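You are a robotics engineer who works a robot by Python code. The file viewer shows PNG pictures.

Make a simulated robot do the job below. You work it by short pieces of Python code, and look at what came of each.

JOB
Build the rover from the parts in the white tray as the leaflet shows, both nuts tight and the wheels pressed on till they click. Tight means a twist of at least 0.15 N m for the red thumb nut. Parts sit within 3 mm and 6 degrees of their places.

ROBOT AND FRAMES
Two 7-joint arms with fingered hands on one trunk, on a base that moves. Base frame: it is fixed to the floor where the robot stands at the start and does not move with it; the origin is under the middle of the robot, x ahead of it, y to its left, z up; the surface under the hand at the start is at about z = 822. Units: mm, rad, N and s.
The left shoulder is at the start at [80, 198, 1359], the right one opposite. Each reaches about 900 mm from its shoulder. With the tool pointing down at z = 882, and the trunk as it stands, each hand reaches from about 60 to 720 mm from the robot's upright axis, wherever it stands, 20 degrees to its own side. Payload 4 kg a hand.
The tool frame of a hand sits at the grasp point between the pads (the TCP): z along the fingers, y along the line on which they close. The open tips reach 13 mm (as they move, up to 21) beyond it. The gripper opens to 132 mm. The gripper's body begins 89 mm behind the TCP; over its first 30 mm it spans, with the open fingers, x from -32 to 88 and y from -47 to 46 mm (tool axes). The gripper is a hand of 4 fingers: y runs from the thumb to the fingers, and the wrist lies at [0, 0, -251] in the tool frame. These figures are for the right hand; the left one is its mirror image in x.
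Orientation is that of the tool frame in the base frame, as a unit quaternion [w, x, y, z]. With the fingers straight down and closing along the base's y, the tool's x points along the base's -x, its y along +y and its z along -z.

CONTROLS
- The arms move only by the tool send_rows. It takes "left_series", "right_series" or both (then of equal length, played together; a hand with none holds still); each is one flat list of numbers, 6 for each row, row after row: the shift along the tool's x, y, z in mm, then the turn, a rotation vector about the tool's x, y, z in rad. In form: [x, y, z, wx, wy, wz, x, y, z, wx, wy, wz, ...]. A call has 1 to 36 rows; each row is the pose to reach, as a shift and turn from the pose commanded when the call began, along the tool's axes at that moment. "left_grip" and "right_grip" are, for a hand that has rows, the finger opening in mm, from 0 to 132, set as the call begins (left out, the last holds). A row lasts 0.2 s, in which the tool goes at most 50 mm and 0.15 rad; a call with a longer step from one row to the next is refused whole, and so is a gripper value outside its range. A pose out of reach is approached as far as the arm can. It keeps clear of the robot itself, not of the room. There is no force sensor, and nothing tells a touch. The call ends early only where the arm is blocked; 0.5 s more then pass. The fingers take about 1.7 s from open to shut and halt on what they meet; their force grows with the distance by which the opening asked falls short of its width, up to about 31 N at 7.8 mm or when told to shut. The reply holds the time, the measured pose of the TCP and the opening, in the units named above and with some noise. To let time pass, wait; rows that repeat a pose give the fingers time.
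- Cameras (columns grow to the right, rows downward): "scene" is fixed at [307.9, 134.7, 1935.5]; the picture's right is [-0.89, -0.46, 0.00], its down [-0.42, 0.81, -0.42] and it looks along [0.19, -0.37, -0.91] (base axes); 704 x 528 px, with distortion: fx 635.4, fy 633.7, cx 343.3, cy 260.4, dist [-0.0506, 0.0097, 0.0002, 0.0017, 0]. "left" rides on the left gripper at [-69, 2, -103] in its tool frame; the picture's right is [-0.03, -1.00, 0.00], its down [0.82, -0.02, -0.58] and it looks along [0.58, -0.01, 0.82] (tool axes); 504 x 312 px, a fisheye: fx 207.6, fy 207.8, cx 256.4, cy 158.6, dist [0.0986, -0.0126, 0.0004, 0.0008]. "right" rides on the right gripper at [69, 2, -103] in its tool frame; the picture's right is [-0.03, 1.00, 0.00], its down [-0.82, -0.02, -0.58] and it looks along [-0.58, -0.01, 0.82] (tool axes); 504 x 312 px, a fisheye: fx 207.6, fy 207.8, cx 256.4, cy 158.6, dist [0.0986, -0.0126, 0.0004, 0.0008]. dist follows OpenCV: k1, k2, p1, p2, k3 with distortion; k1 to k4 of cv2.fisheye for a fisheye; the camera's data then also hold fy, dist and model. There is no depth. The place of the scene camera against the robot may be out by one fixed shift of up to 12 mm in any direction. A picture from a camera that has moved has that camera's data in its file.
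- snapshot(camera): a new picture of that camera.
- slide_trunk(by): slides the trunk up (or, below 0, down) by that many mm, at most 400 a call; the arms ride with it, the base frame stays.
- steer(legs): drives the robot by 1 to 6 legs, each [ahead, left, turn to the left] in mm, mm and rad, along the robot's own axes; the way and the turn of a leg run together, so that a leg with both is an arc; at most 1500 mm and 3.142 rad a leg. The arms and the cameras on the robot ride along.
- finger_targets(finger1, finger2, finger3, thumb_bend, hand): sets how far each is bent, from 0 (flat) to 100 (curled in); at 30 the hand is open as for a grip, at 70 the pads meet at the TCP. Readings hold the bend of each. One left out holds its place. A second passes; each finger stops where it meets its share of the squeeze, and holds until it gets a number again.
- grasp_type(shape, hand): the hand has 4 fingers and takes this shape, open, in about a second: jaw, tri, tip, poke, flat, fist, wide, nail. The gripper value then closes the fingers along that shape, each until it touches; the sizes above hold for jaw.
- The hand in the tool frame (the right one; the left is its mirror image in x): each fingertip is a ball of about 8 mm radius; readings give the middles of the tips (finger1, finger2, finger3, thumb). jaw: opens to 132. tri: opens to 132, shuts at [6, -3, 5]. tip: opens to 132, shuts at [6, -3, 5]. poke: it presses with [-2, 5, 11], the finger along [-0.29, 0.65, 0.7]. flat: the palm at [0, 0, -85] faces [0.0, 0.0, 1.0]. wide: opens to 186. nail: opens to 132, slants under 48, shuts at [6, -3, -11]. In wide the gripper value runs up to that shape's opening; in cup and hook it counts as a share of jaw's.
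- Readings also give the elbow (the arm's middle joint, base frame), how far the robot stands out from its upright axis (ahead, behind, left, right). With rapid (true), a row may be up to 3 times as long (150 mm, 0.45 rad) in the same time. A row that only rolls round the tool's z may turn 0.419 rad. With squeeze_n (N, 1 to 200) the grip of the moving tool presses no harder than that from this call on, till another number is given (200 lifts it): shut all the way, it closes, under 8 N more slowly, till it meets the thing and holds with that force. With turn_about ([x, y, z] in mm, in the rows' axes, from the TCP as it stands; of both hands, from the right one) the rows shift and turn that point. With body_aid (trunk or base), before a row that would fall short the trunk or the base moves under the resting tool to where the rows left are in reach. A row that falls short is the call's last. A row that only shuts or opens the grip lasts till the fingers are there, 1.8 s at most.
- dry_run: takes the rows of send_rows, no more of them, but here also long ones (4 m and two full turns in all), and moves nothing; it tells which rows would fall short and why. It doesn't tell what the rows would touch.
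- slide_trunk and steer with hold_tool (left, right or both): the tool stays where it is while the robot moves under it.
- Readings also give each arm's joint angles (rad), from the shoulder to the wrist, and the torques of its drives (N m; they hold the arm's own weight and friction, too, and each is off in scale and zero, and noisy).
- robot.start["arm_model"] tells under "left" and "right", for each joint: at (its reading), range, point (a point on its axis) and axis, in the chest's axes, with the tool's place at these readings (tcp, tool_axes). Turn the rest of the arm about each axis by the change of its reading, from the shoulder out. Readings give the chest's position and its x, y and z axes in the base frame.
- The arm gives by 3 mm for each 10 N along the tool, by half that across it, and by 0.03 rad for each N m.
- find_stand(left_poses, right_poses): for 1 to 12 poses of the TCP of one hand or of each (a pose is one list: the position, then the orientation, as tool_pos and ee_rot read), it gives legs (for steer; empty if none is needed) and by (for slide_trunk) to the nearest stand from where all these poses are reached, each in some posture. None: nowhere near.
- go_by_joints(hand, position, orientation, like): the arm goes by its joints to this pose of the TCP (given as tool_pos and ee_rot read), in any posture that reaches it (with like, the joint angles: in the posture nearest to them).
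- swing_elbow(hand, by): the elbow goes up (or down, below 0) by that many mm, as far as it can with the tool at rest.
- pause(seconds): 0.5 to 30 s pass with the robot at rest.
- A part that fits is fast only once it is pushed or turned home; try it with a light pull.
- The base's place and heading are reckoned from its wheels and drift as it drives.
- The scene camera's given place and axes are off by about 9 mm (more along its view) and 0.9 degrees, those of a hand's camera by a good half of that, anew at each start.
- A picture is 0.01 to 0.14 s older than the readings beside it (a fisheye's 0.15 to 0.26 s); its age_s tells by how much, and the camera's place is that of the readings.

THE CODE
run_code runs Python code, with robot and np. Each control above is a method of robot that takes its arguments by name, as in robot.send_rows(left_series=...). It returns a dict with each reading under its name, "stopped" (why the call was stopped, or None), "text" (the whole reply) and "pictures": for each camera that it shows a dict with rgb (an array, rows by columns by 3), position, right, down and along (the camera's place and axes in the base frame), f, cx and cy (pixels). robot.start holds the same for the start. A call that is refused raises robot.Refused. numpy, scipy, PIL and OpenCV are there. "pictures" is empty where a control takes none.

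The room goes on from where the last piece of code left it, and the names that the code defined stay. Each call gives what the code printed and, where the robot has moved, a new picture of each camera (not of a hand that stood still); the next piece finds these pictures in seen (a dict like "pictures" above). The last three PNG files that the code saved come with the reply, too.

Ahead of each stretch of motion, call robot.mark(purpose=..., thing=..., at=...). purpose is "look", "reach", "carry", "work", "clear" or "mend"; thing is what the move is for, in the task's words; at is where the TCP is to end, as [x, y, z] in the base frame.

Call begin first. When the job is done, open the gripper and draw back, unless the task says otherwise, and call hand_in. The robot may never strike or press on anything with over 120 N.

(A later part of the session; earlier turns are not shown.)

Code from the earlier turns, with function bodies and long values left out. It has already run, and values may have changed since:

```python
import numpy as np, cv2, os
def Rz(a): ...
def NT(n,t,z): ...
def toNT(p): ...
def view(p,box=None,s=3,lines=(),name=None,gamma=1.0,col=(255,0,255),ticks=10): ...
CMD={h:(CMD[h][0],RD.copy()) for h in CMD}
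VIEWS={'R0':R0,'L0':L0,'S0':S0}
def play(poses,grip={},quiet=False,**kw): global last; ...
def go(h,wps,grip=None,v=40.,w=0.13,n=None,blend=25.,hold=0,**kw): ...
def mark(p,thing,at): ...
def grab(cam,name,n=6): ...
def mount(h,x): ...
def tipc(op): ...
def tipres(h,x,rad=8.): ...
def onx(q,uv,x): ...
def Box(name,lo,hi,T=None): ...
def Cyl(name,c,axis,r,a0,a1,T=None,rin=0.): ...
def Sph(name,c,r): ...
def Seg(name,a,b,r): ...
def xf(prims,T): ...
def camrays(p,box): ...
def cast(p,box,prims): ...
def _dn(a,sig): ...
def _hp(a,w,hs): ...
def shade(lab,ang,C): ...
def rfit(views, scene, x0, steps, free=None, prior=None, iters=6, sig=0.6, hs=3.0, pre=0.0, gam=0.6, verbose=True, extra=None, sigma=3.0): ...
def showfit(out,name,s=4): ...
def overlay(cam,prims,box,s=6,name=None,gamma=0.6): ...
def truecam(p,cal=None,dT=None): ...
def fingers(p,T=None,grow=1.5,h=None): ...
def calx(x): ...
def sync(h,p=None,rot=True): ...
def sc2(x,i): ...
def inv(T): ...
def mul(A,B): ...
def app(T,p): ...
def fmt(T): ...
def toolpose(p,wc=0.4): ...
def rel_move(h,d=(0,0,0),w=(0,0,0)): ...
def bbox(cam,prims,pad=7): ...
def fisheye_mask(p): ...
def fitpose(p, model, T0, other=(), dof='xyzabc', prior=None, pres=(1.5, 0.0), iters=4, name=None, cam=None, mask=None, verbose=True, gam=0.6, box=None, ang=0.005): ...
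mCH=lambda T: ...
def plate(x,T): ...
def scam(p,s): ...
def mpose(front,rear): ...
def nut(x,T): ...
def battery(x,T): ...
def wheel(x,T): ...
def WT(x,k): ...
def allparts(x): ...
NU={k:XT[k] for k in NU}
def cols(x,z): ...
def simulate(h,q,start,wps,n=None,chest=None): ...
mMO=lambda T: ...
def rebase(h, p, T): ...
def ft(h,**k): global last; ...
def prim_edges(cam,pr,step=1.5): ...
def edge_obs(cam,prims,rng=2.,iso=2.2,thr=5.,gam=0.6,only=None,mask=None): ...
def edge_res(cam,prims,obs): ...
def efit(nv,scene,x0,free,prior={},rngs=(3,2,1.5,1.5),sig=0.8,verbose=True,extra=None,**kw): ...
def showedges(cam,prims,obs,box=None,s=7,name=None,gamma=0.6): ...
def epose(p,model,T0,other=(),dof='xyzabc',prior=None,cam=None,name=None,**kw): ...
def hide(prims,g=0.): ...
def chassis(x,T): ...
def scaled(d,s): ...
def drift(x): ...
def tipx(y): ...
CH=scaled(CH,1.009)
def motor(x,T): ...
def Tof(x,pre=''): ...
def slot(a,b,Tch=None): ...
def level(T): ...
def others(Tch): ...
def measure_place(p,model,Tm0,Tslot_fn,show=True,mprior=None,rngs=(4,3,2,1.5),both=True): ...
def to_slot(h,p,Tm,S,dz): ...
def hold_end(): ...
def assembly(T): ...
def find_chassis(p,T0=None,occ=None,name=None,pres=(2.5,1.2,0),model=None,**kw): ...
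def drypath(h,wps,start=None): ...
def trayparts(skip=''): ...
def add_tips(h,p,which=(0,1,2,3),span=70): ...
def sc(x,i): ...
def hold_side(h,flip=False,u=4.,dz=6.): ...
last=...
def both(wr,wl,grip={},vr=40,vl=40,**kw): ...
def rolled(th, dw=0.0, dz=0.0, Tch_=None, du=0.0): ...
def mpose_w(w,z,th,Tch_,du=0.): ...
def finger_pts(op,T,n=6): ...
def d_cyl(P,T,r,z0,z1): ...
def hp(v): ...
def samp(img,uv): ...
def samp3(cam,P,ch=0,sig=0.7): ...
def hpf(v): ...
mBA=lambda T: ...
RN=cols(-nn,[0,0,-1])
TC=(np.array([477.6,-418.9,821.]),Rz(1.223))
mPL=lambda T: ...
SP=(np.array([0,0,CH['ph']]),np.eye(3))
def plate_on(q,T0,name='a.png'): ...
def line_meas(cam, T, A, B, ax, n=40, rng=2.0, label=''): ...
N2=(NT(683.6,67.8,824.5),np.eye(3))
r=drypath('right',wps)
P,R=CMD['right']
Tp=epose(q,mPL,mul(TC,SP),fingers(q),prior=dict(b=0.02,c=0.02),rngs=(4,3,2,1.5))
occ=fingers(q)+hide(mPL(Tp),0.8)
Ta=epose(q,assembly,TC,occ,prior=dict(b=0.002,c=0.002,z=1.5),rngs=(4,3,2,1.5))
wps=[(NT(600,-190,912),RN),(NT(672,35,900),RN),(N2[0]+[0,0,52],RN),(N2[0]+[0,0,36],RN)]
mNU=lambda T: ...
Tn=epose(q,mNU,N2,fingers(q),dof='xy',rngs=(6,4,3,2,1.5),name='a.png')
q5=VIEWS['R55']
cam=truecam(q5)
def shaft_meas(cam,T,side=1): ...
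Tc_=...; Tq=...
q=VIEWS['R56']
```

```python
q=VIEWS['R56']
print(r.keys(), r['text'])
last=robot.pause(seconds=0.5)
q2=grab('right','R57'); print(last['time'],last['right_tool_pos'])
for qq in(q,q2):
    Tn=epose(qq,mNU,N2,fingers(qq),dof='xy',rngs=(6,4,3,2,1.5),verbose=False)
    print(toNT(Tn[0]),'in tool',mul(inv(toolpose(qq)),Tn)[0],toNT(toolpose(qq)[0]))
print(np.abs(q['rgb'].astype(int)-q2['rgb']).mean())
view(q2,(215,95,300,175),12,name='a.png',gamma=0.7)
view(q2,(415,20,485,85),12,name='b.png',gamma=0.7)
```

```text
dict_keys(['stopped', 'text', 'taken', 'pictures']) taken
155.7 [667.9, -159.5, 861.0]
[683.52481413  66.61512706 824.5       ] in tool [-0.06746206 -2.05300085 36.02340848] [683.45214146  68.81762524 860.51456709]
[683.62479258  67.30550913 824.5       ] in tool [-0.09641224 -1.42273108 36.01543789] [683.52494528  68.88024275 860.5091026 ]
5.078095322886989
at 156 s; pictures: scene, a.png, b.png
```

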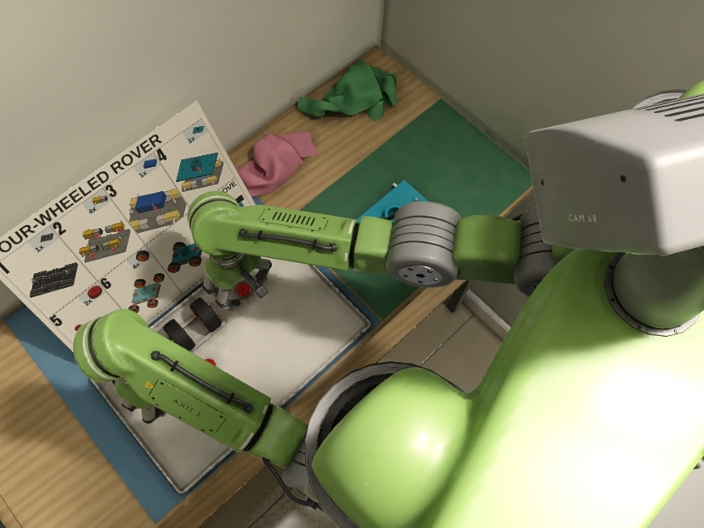

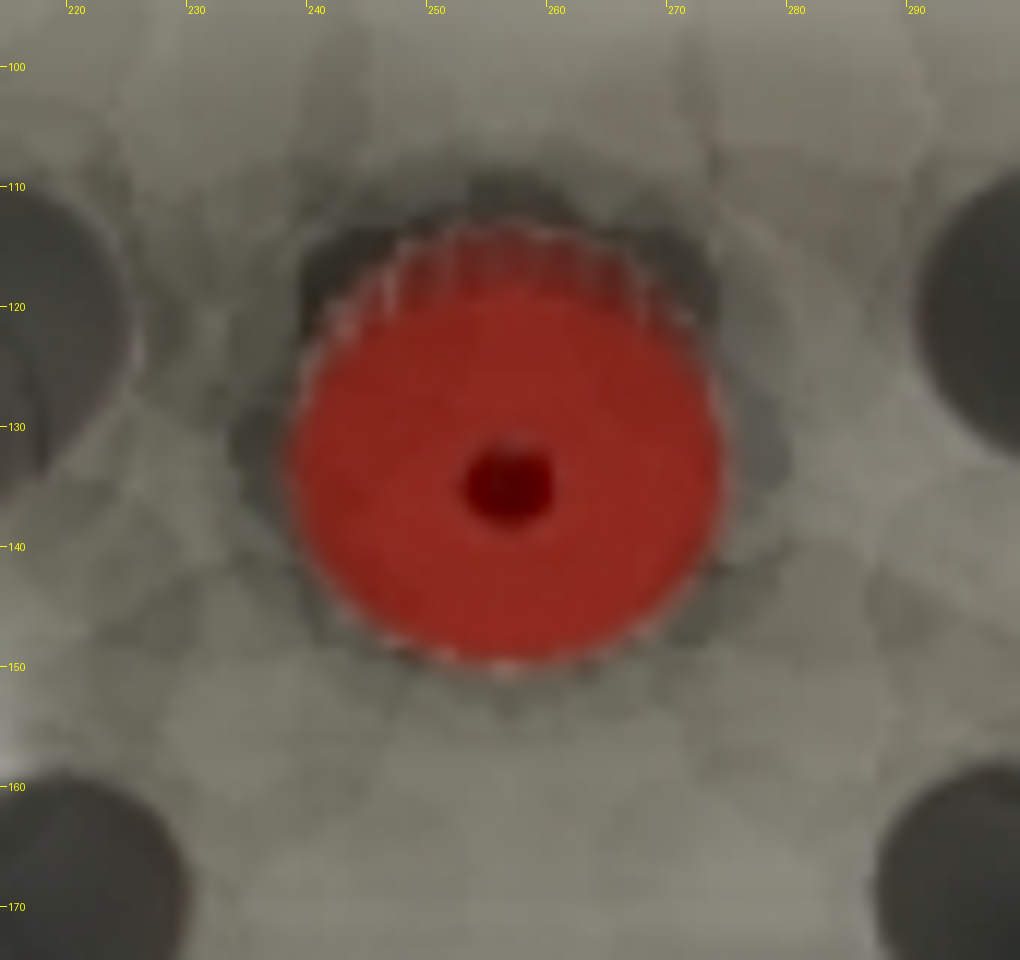

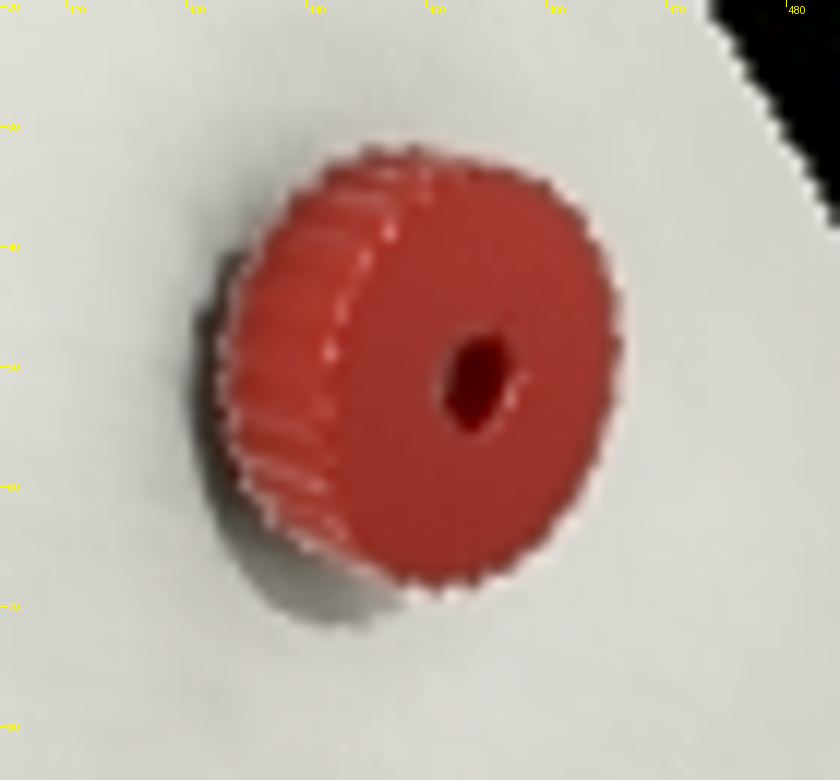

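```python
def nut(x,T): return xf([Cyl('nut',(0,0,0),2,x['nr'],x['n0'],x['nh'],rin=x['ni']),Cyl('boss',(0,0,0),2,x['nb'],0,x['n0'],rin=x['ni'])],T)
NU=dict(nr=12.9,nh=13.,ni=2.6,n0=4.,nb=6.)
q2=VIEWS['R57']; cam=truecam(q2); cl=truecam(VIEWS['L49'])
N1=(NT(612,208,824.5),np.eye(3))
N1a=epose(q2,mNU,N1,fingers(q2),dof='xy',rngs=(8,6,4,3,2,1.5),verbose=False)
N1b=epose(VIEWS['L49'],mNU,N1,fingers(VIEWS['L49']),dof='xy',rngs=(8,6,4,3,2,1.5),verbose=False)
print(toNT(N1a[0]),toNT(N1b[0]))
x0=dict(NU,ax=Tn[0][0],ay=Tn[0][1],bx=N1a[0][0],by=N1a[0][1])
def sc_(x,i):
    P=np.array([x['ax'],x['ay'],824.5]) if i==0 else np.array([x['bx'],x['by'],824.5])
    return cam,nut(x,(P,np.eye(3)))
x1,obs=efit(2,sc_,x0,['nr','nh','ni','n0','ax','ay','bx','by'],dict(nh=(13,1.)),rngs=(3,2,1.5,1.2),iso=1.5)
overlay(cam,sc_(x1,0)[1],(215,95,300,175),12,name='a.png'); overlay(cam,sc_(x1,1)[1],(415,20,485,85),12,name='b.png')
```

```text
[614.02033101 209.79223045 824.5       ] [614.12230377 205.79265484 824.5       ]
edge rms [(74, 0.25), (78, 0.29)] nr=12.77±0.13  nh=13±1  ni=2.637±0.2  n0=3.515±1.2  ax=667.84±0.54  ay=-161.22±0.25  bx=648.89±0.41  by=-3.73±1
at 156 s; pictures: a.png, b.png
```

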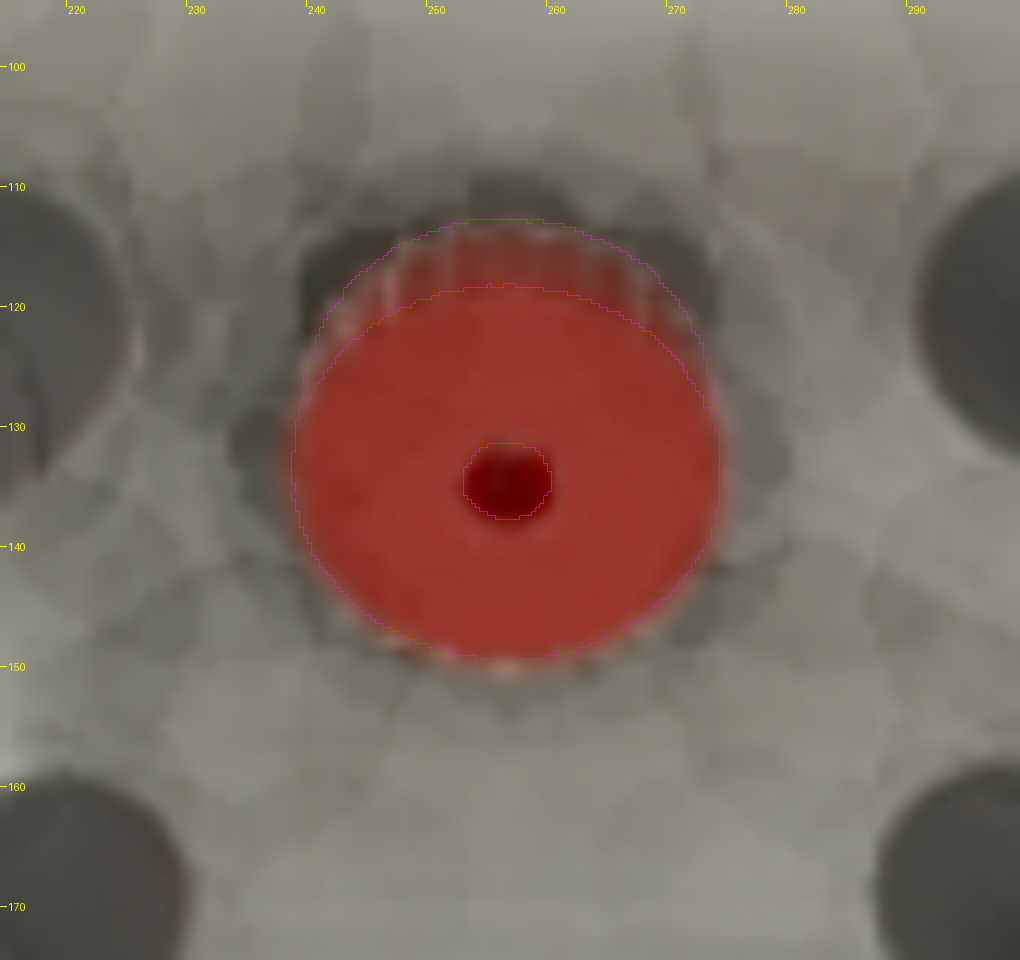

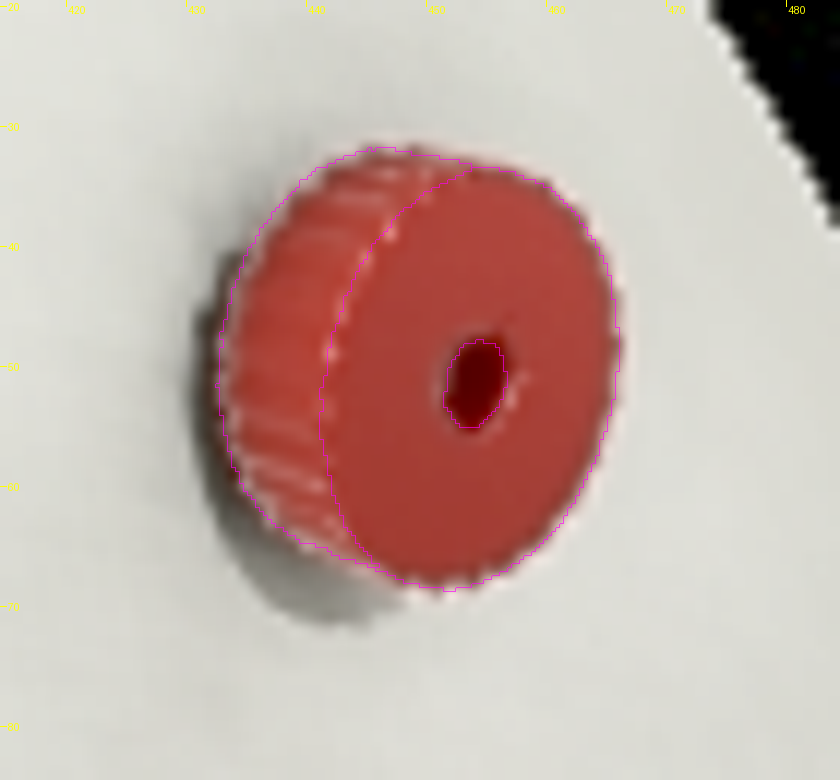

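```python
NU=dict(nr=12.8,nh=13.,ni=2.6,n0=3.5,nb=6.)
C=rel_move('right',(-0.1,-1.3,23.2))
go('right',C,v=10,grip=28)
play({'right':[C]*2},{'right':0},squeeze_n=20)
play({'right':[C]*1},{})
q=grab('right','R58'); print(last['right_fingertips'],last['right_bend'],last['right_joint torques'])
Tn=epose(q,mNU,(N2[0],np.eye(3)),fingers(q,grow=0.),dof='xy',rngs=(6,4,3,2,1.5),verbose=False)
print(toNT(Tn[0]),'in tool',mul(inv(toolpose(q)),Tn)[0])
view(q,(205,95,315,195),10,name='a.png',gamma=0.6)
```

```text
right NT [683.   67.5 839.6] err [-0.7  1.   2.3] rot [-0.002 -0.002 -0.002] open 27.6 q [-0.62  0.32  0.75  0.42  0.56 -1.79 -0.39]
t 157.2 stopped None chest z 1361.4
right NT [683.9  66.6 841.5] err [0.2 0.1 4.2] rot [-0.004 -0.001  0.002] open 12.0 q [-0.62  0.32  0.75  0.42  0.56 -1.79 -0.39]
t 158.1 stopped None chest z 1361.3
right NT [684.   67.5 839.4] err [0.3 1.  2.1] rot [-0.002 -0.002 -0.002] open 0.0 q [-0.62  0.32  0.74  0.42  0.56 -1.79 -0.4 ]
t 159.0 stopped None chest z 1360.9
[[17.4, 4.8, 3.7], [-18.2, 4.6, 4.0], [-18.1, -1.3, 2.9], [18.9, -3.0, 3.5]] [72.0, 72.0, 73.0, 70.0] [0.46, 13.85, 11.22, 4.58, 0.04, -0.1, 0.05]
[684.06976284  68.45114253 824.5       ] in tool [-0.41902721  1.25033311 14.57899691]
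at 159 s; pictures: scene, right, a.png
```

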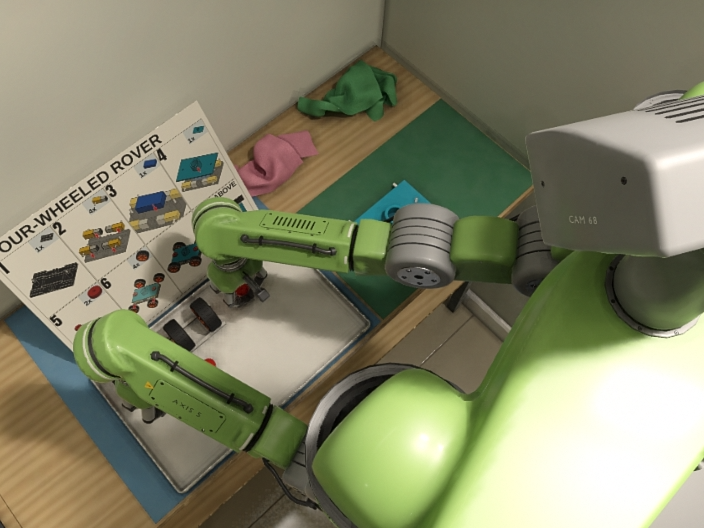

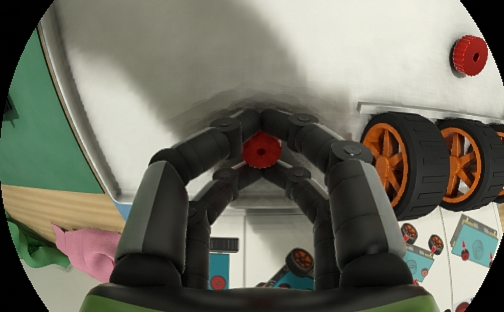

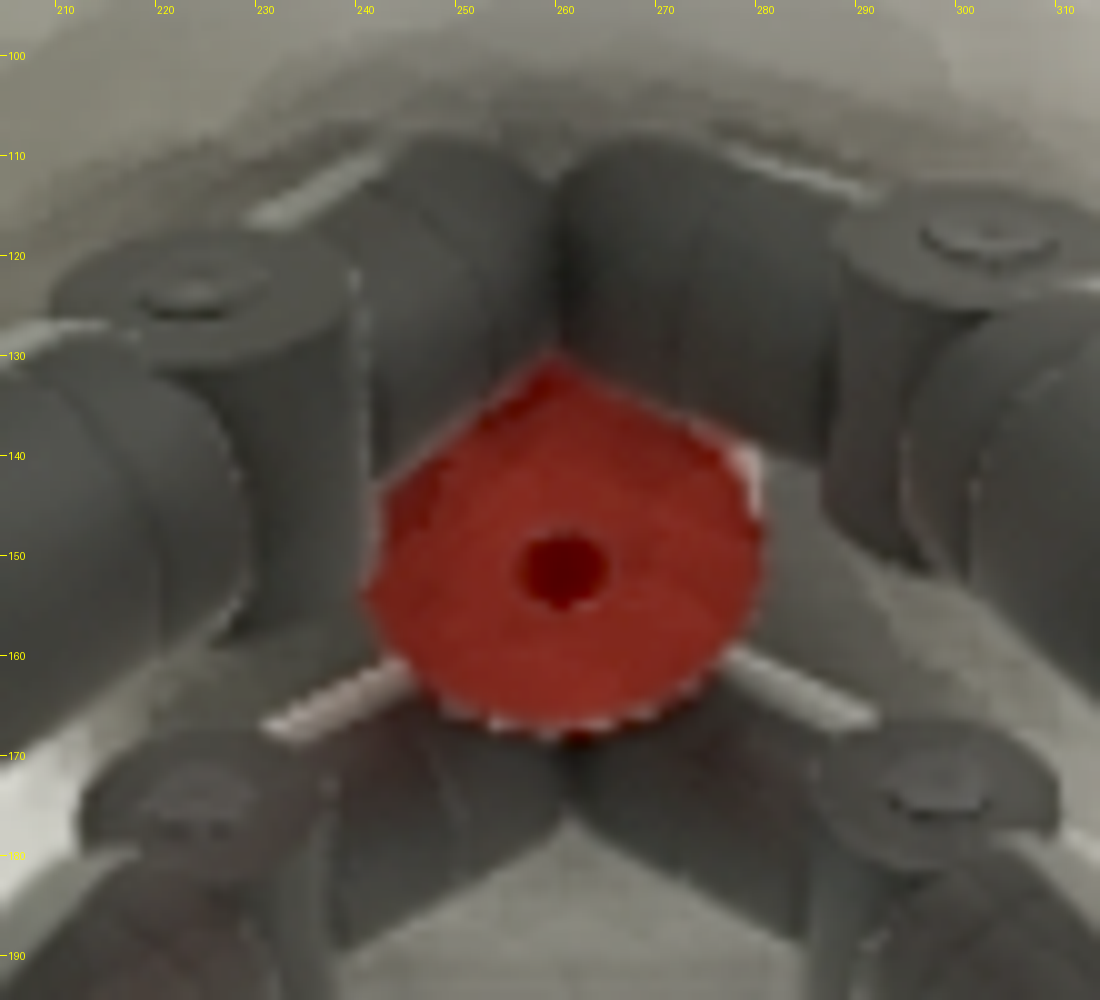

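```python
STUD={a:(np.array([a*CH['pu'],0,CH['st']]),np.eye(3)) for a in(1,-1)}
mark('carry','red thumb nut',mul(TC,STUD[-1])[0]+[0,0,13])
go('right',rel_move('right',(0,0,-22)),v=8,hold=1)
q=grab('right','R59'); print(last['right_fingertips'],last['right_bend'],last['right_joint torques'])
Tn=epose(q,mNU,mul(toolpose(q),(np.array([-0.4,1.25,14.6]),np.diag([1,-1,-1.]))),fingers(q,grow=0.),dof='xy',rngs=(6,4,3,2,1.5),verbose=False)
print(toNT(Tn[0]),'in tool',mul(inv(toolpose(q)),Tn)[0])
view(q,(205,95,315,195),10,name='a.png',gamma=0.6)
```

```text
right NT [684.3  67.4 858.9] err [ 0.6  0.9 -0.4] rot [-0.004  0.001 -0.002] open 0.0 q [-0.62  0.3   0.82  0.42  0.59 -1.86 -0.36]
t 160.3 stopped None chest z 1361.0
[[17.4, 4.8, 3.7], [-18.2, 4.6, 4.0], [-18.1, -1.3, 2.9], [19.2, -1.7, 3.2]] [72.0, 72.0, 73.0, 70.0] [0.32, 15.01, 12.0, 5.32, 0.09, -0.2, 0.11]
[685.51165168  67.7508145  844.68466732] in tool [-1.44301714  0.6134059  14.6       ]
at 160 s; pictures: scene, right, a.png
```

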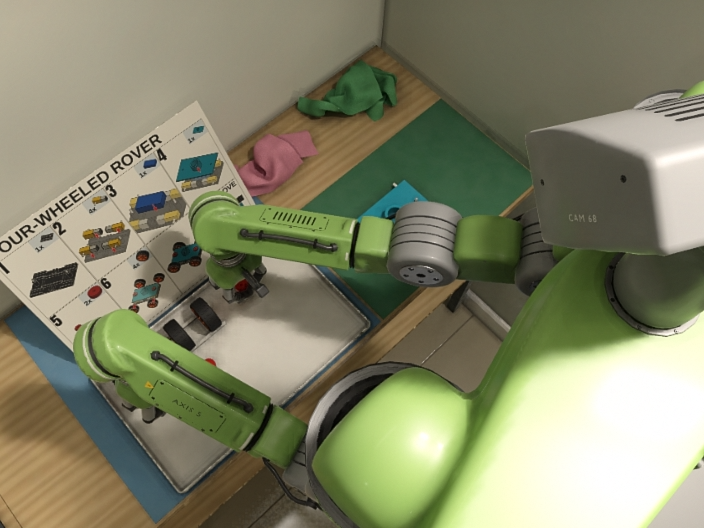

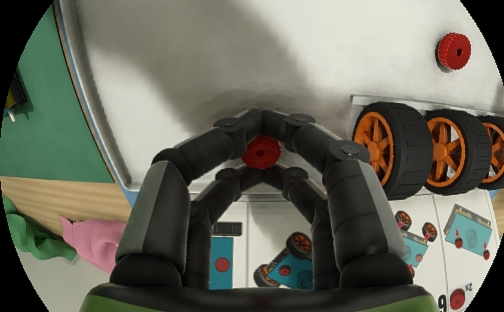

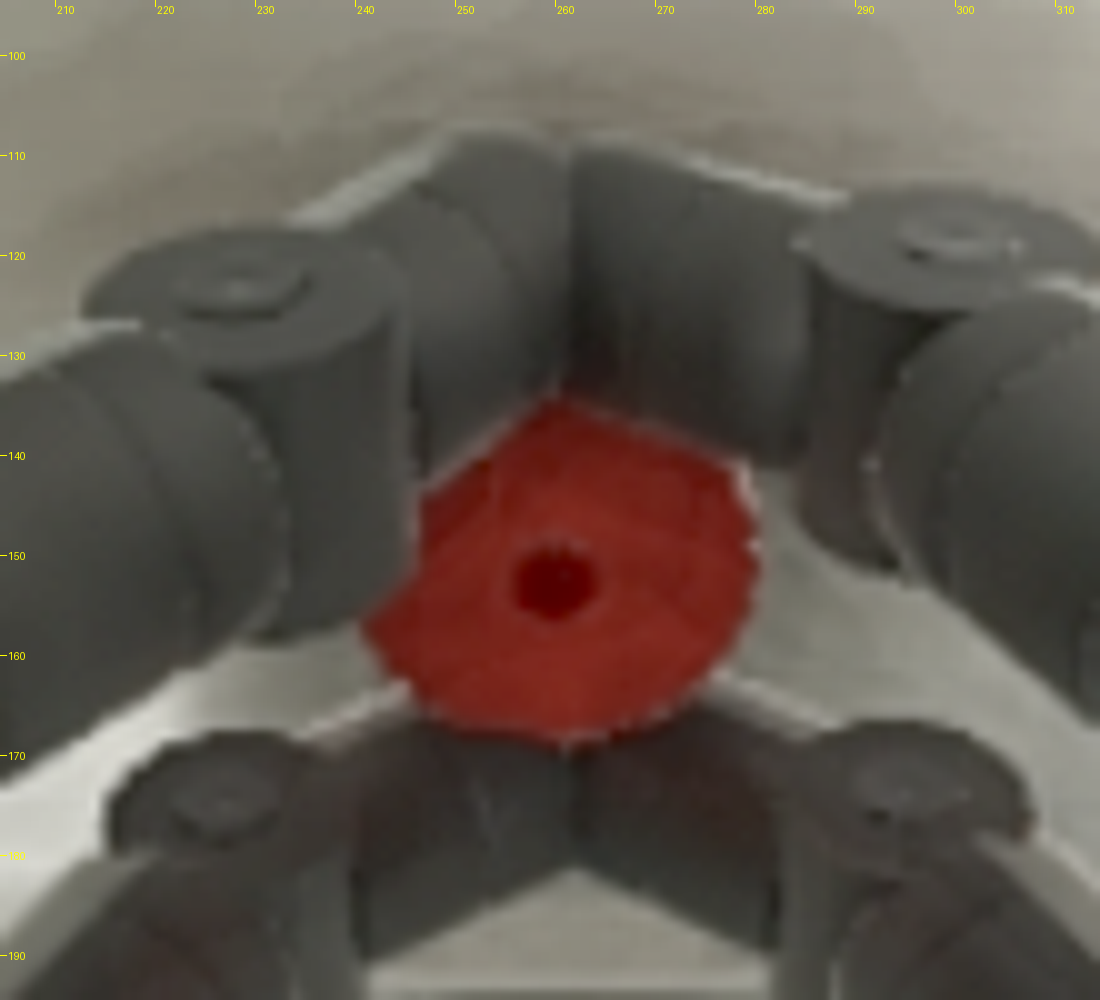

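```python
TC=(np.array([477.0,-418.2,821.]),Rz(1.224))
S=mul(TC,STUD[-1]); Tt=(S[0]+[0,0,14+6],RN)
wps=[(NT(675,45,895),RN),(NT(600,-200,912),RN),(Tt[0]+[0,0,24],RN),Tt]
go('right',wps,v=36,hold=2)
q=grab('right','R60'); print(last['right_fingertips'],last['right_bend'],last['right_joint torques'])
FL=np.diag([1,-1,-1.])
Tn=epose(q,mNU,mul(toolpose(q),(np.array([0,0.6,12.6]),FL)),fingers(q,grow=0.),dof='xy',rngs=(6,4,3,2,1.5),verbose=False)
print('nut in tool',mul(inv(toolpose(q)),Tn)[0])
Tp=epose(q,mPL,mul(TC,SP),fingers(q)+hide(mNU(Tn),1),prior=dict(b=0.005,c=0.005),rngs=(5,4,3,2,1.5))
print('plate',fmt(Tp)); Tc_=mul(level(Tp),inv(SP)); shaft_meas(truecam(q),Tc_)
print('nut in chassis',mul(inv(Tc_),Tn)[0],'tool',mul(inv(Tc_),toolpose(q))[0])
overlay(truecam(q),assembly(Tc_)+mPL(Tp)+mNU(Tn),(200,30,440,200),6,name='a.png',gamma=0.6)
view(q,(205,95,315,195),10,name='b.png',gamma=0.6)
```

```text
right NT [ 587.2 -299.1  881.1] err [-0.1 -1.1  0.1] rot [-0.004  0.001 -0.002] open 0.0 q [ 0.19 -0.66  1.31  1.09  0.75 -2.16 -1.01]
t 163.8 stopped None chest z 1361.8
[[17.4, 4.8, 3.7], [-18.2, 4.6, 4.0], [-18.1, -1.3, 2.9], [19.2, -1.7, 3.2]] [72.0, 72.0, 73.0, 70.0] [-0.18, 4.98, 10.91, 5.83, 0.01, -0.14, 0.11]
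nut in tool [-0.01028494  0.43001055 12.6       ]
edge rms [(135, 0.18)] x=0.4535±0.18  y=0.2493±0.18  z=0.3181±0.32  a=-0.003156±0.0047  b=-0.00403±0.0039  c=-0.0004437±0.0037
plate [ 476.92   -417.69    848.15      1.2208   -0.0005   -0.004 ]
tip1 offset 0.26 slope -0.1224 rms 0.04 n 10
A1 offset -0.31 slope -0.0074 rms 0.06 n 10
B1 offset 0.12 slope 0.0057 rms 0.07 n 10
tip-1 offset -0.51 slope 0.0001 rms 0.00 n 10
A-1 offset -0.25 slope 0.0076 rms 0.02 n 10
B-1 offset -0.80 slope -0.0802 rms 0.06 n 10
nut in chassis [-60.32923485   0.1295388   47.12348637] tool [-60.72023649   0.13635902  59.72475956]
at 164 s; pictures: scene, right, a.png, b.png
```

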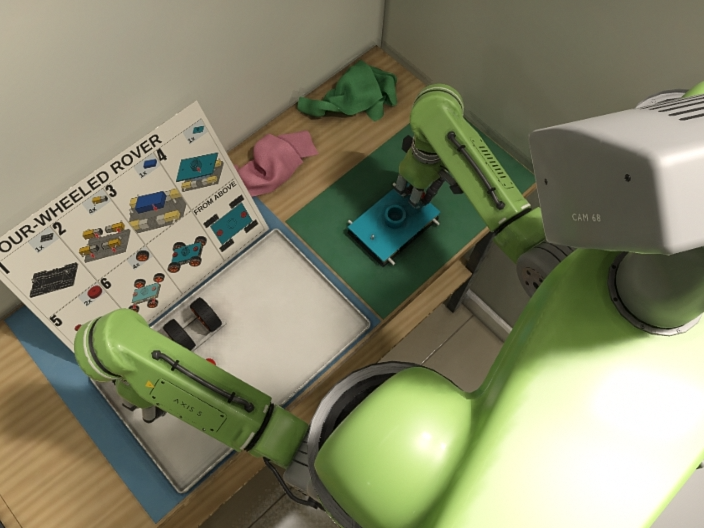

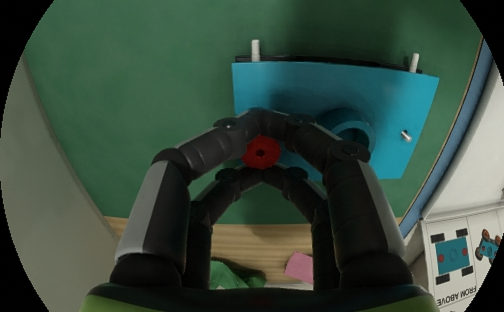

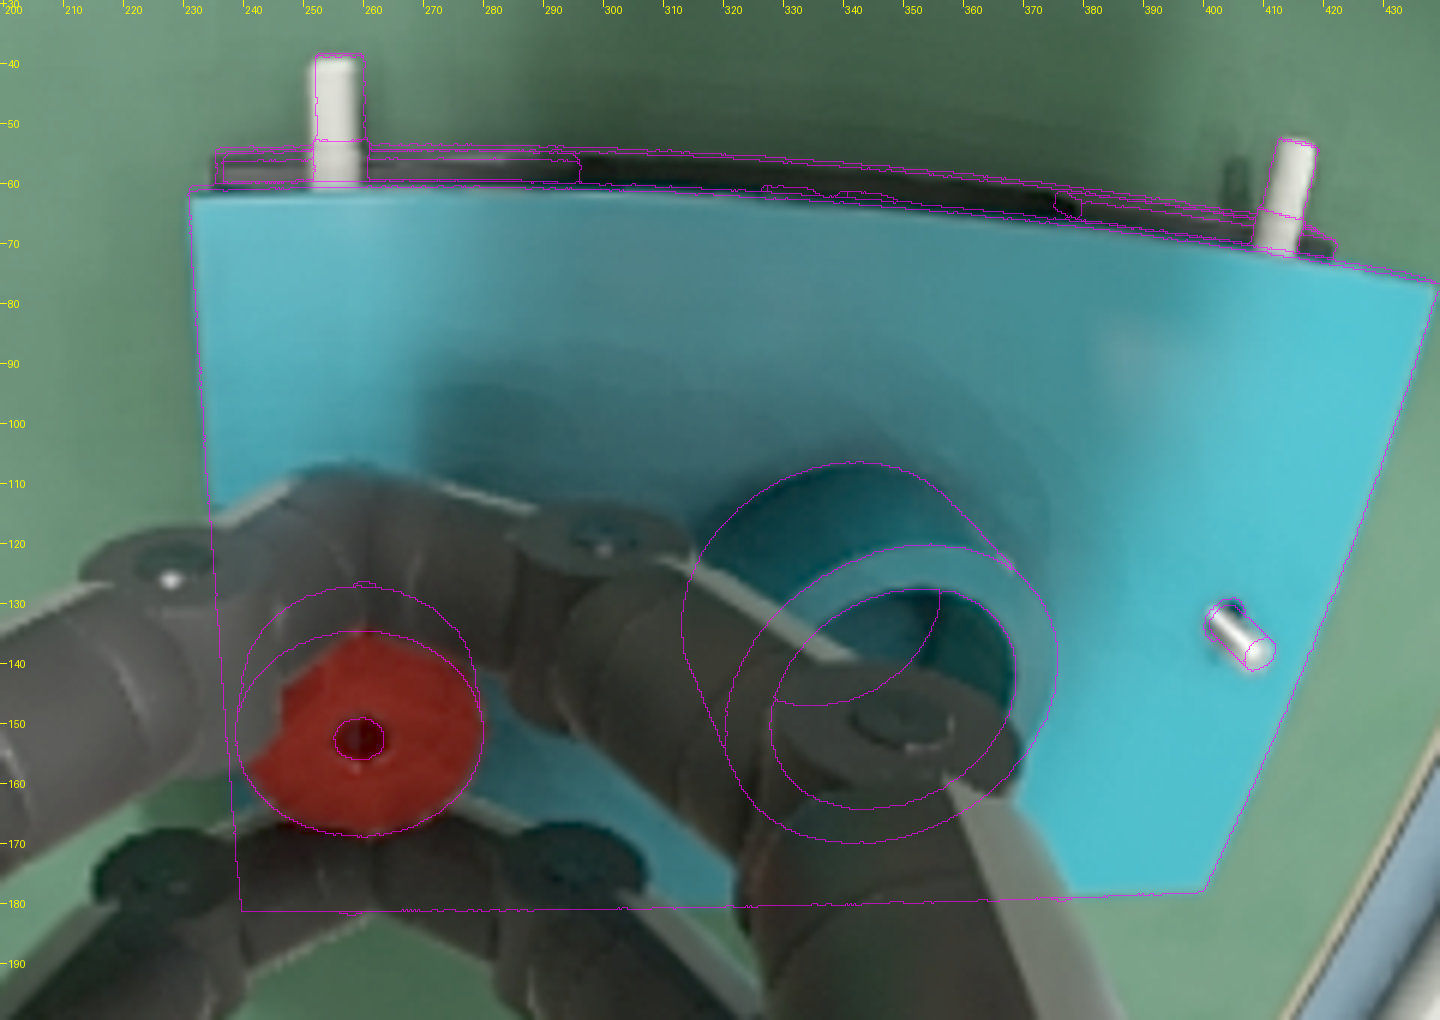

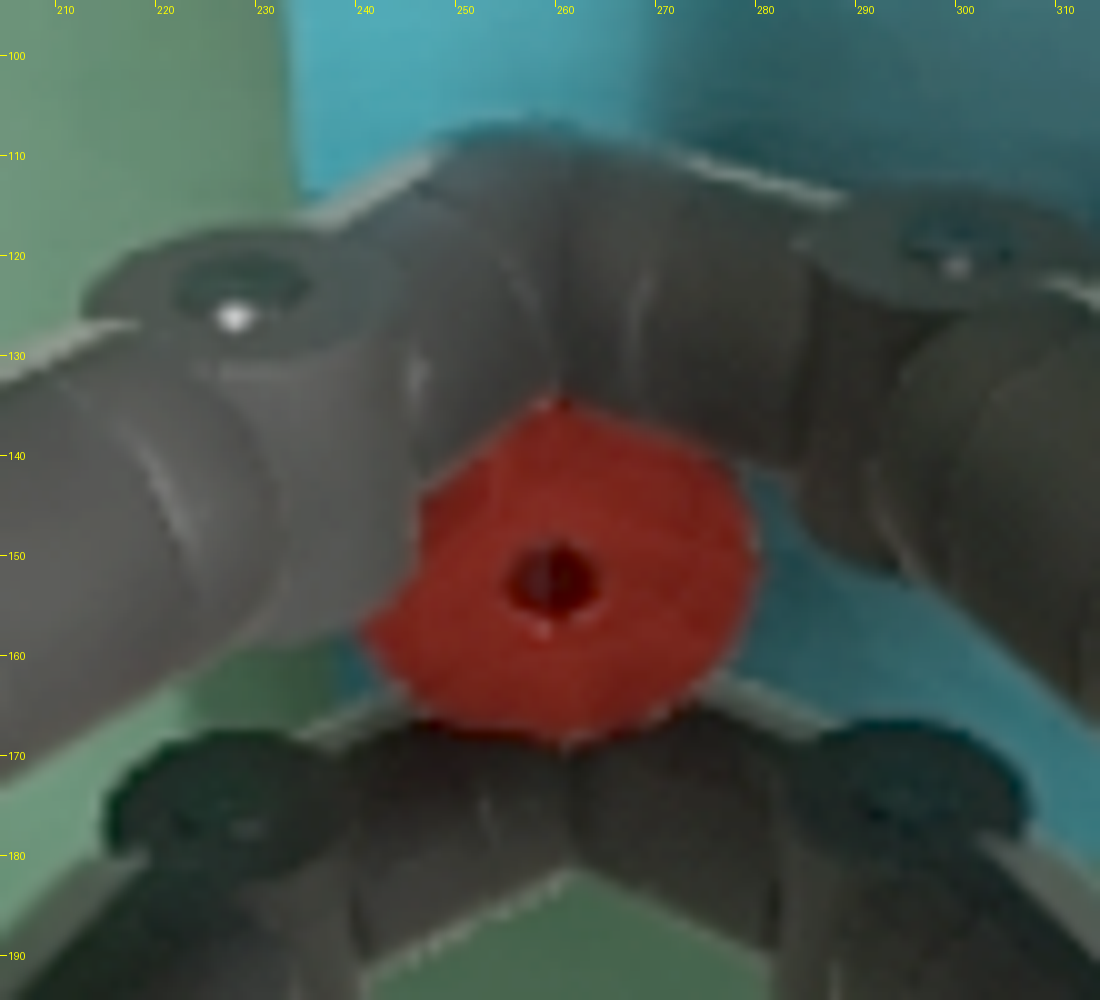

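```python
def nut_state(q,Tc0,z0=12.6,name=None,h='right'):
    Tt=toolpose(q)
    Tn=epose(q,mNU,mul(Tt,(np.array([0,0.4,z0]),FL)),fingers(q,grow=0.),dof='yz',rngs=(5,4,3,2,1.5),verbose=False)
    Tp=epose(q,mPL,mul(Tc0,SP),fingers(q)+hide(mNU(Tn),1),prior=dict(b=0.005,c=0.005),rngs=(6,4,3,2,1.5),verbose=False)
    Tc_=mul(level(Tp),inv(SP))
    print('nut in tool',mul(inv(Tt),Tn)[0].round(2),'nut in chassis',mul(inv(Tc_),Tn)[0].round(2),'tool',mul(inv(Tc_),Tt)[0].round(2),'chassis',fmt(Tc_))
    if name: overlay(truecam(q),mPL(Tp)+mNU(Tn),(100,20,420,260),5,name=name,gamma=0.6)
    return Tn,Tc_
P,R=CMD['right']
go('right',[(P+Tc_[1]@[0,-0.45,-3],R),(P+Tc_[1]@[0,-0.45,-10],R)],v=3,blend=1,hold=2)
q=grab('right','R61'); print(last['right_fingertips'],last['right_joint torques'])
Tn,Tc_=nut_state(q,TC)
view(q,(205,95,315,195),10,name='b.png',gamma=0.6)
s=grab('scene','S61'); view(s,(365,160,465,250),12,name='c.png',gamma=0.7)
```

```text
right NT [ 587.6 -298.4  872. ] err [-0.1 -0.4  1. ] rot [-0.004  0.001 -0.002] open 0.0 q [ 0.19 -0.65  1.28  1.09  0.73 -2.13 -1.03]
t 165.9 stopped None chest z 1361.8
[[17.4, 4.8, 3.7], [-18.2, 4.6, 4.0], [-18.1, -1.3, 2.9], [19.2, -1.7, 3.2]] [0.11, 4.87, 10.92, 5.3, -0.05, -0.36, 0.08]
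nut in tool [ 0.    0.72 12.52] nut in chassis [-60.3   -0.42  37.21] tool [-60.97  -0.43  49.73] chassis [ 477.21   -417.63    822.14      1.2237    0.        0.    ]
at 166 s; pictures: scene, right, b.png, c.png
```

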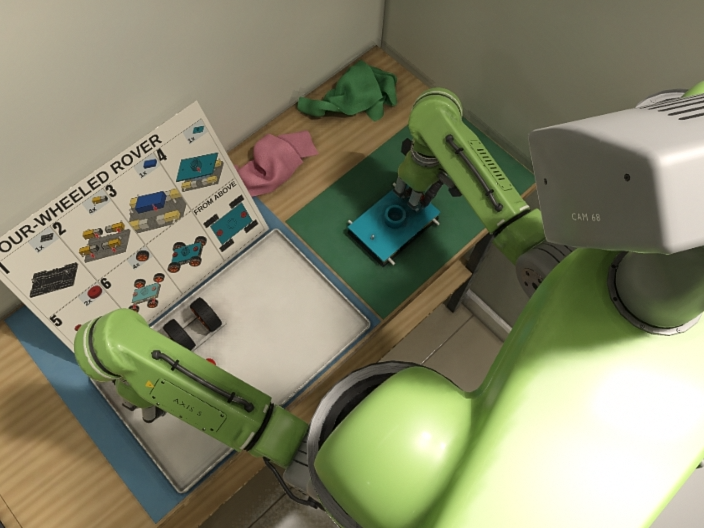

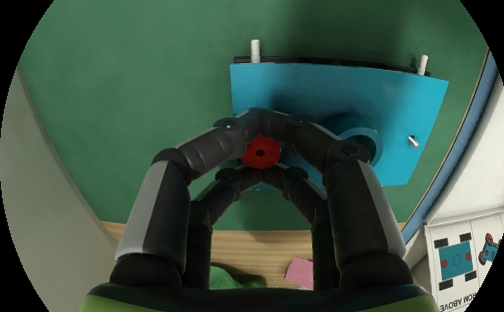

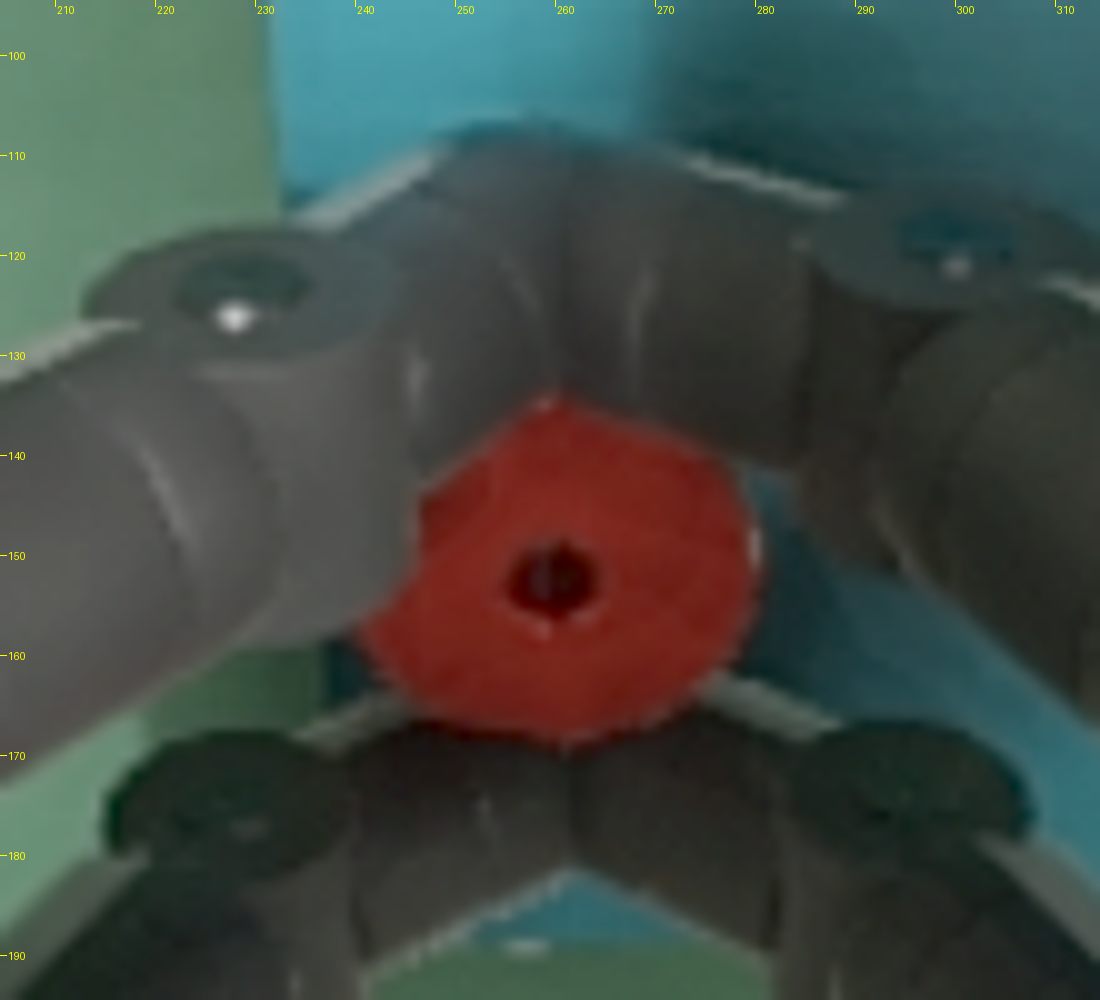

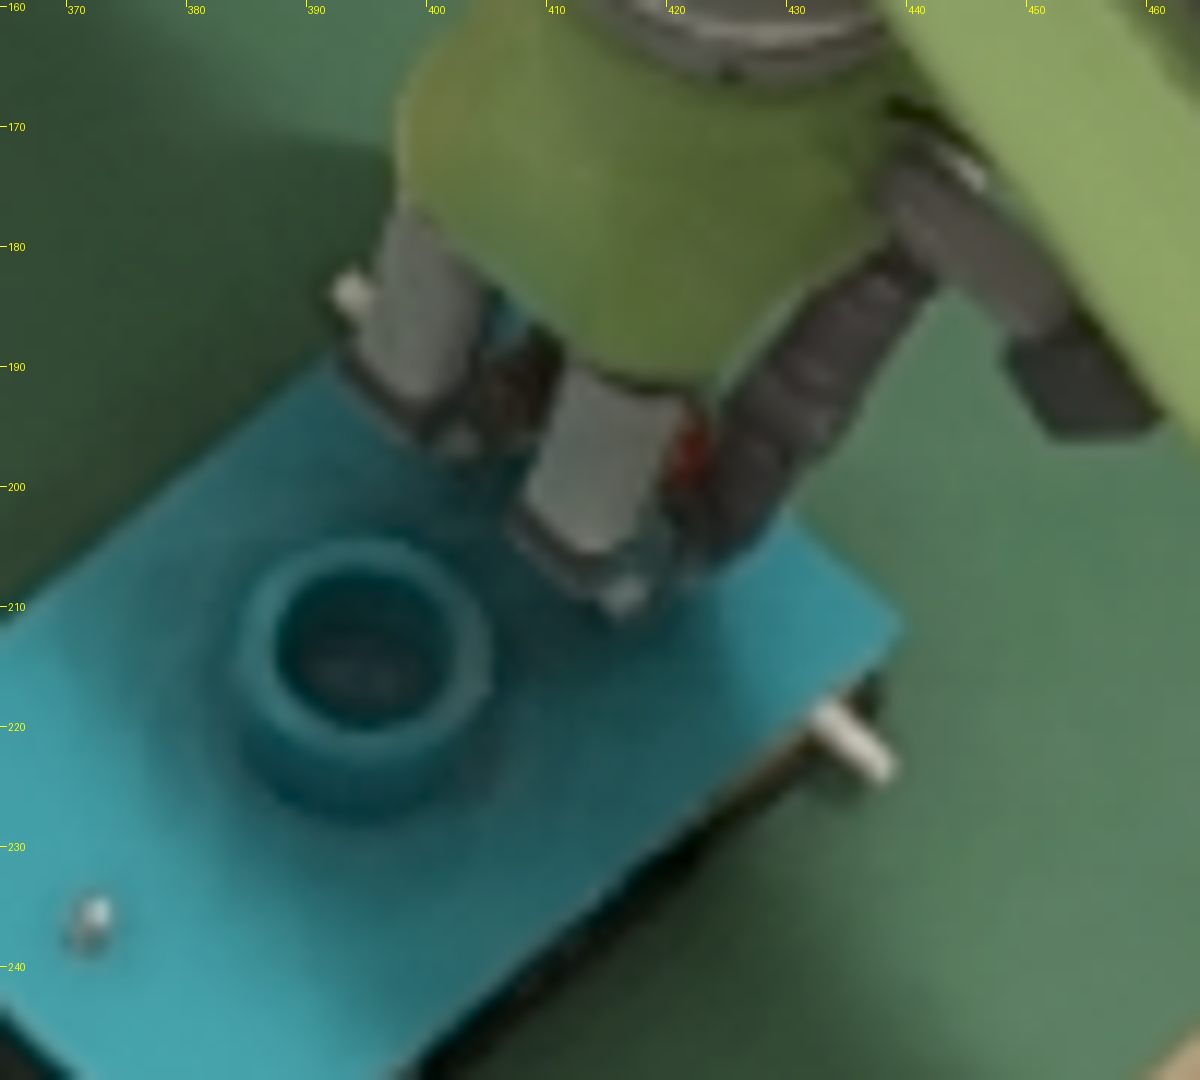

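```python
P,R=CMD['right']
go('right',(P+[0,0,-3],R),v=2,hold=2)
q=grab('right','R62'); print(last['right_fingertips'],last['right_joint torques'])
Tn,Tc_=nut_state(q,TC)
view(q,(205,95,315,195),10,name='b.png',gamma=0.6)
```

```text
right NT [ 587.5 -298.7  868. ] err [-0.2 -0.7 -0. ] rot [-0.004  0.001 -0.002] open 0.0 q [ 0.19 -0.65  1.27  1.09  0.72 -2.12 -1.04]
t 167.3 stopped None chest z 1361.9
[[17.4, 4.8, 3.7], [-18.2, 4.6, 4.0], [-17.7, -2.4, 4.1], [19.0, -3.2, 4.7]] [0.06, 4.58, 11.07, 5.58, 0.11, -0.31, 0.11]
nut in tool [ 0.    0.28 12.72] nut in chassis [-60.53  -0.39  33.79] tool [-60.77  -0.39  46.51] chassis [ 477.05   -417.87    821.25      1.2178    0.        0.    ]
at 167 s; pictures: scene, right, b.png
```

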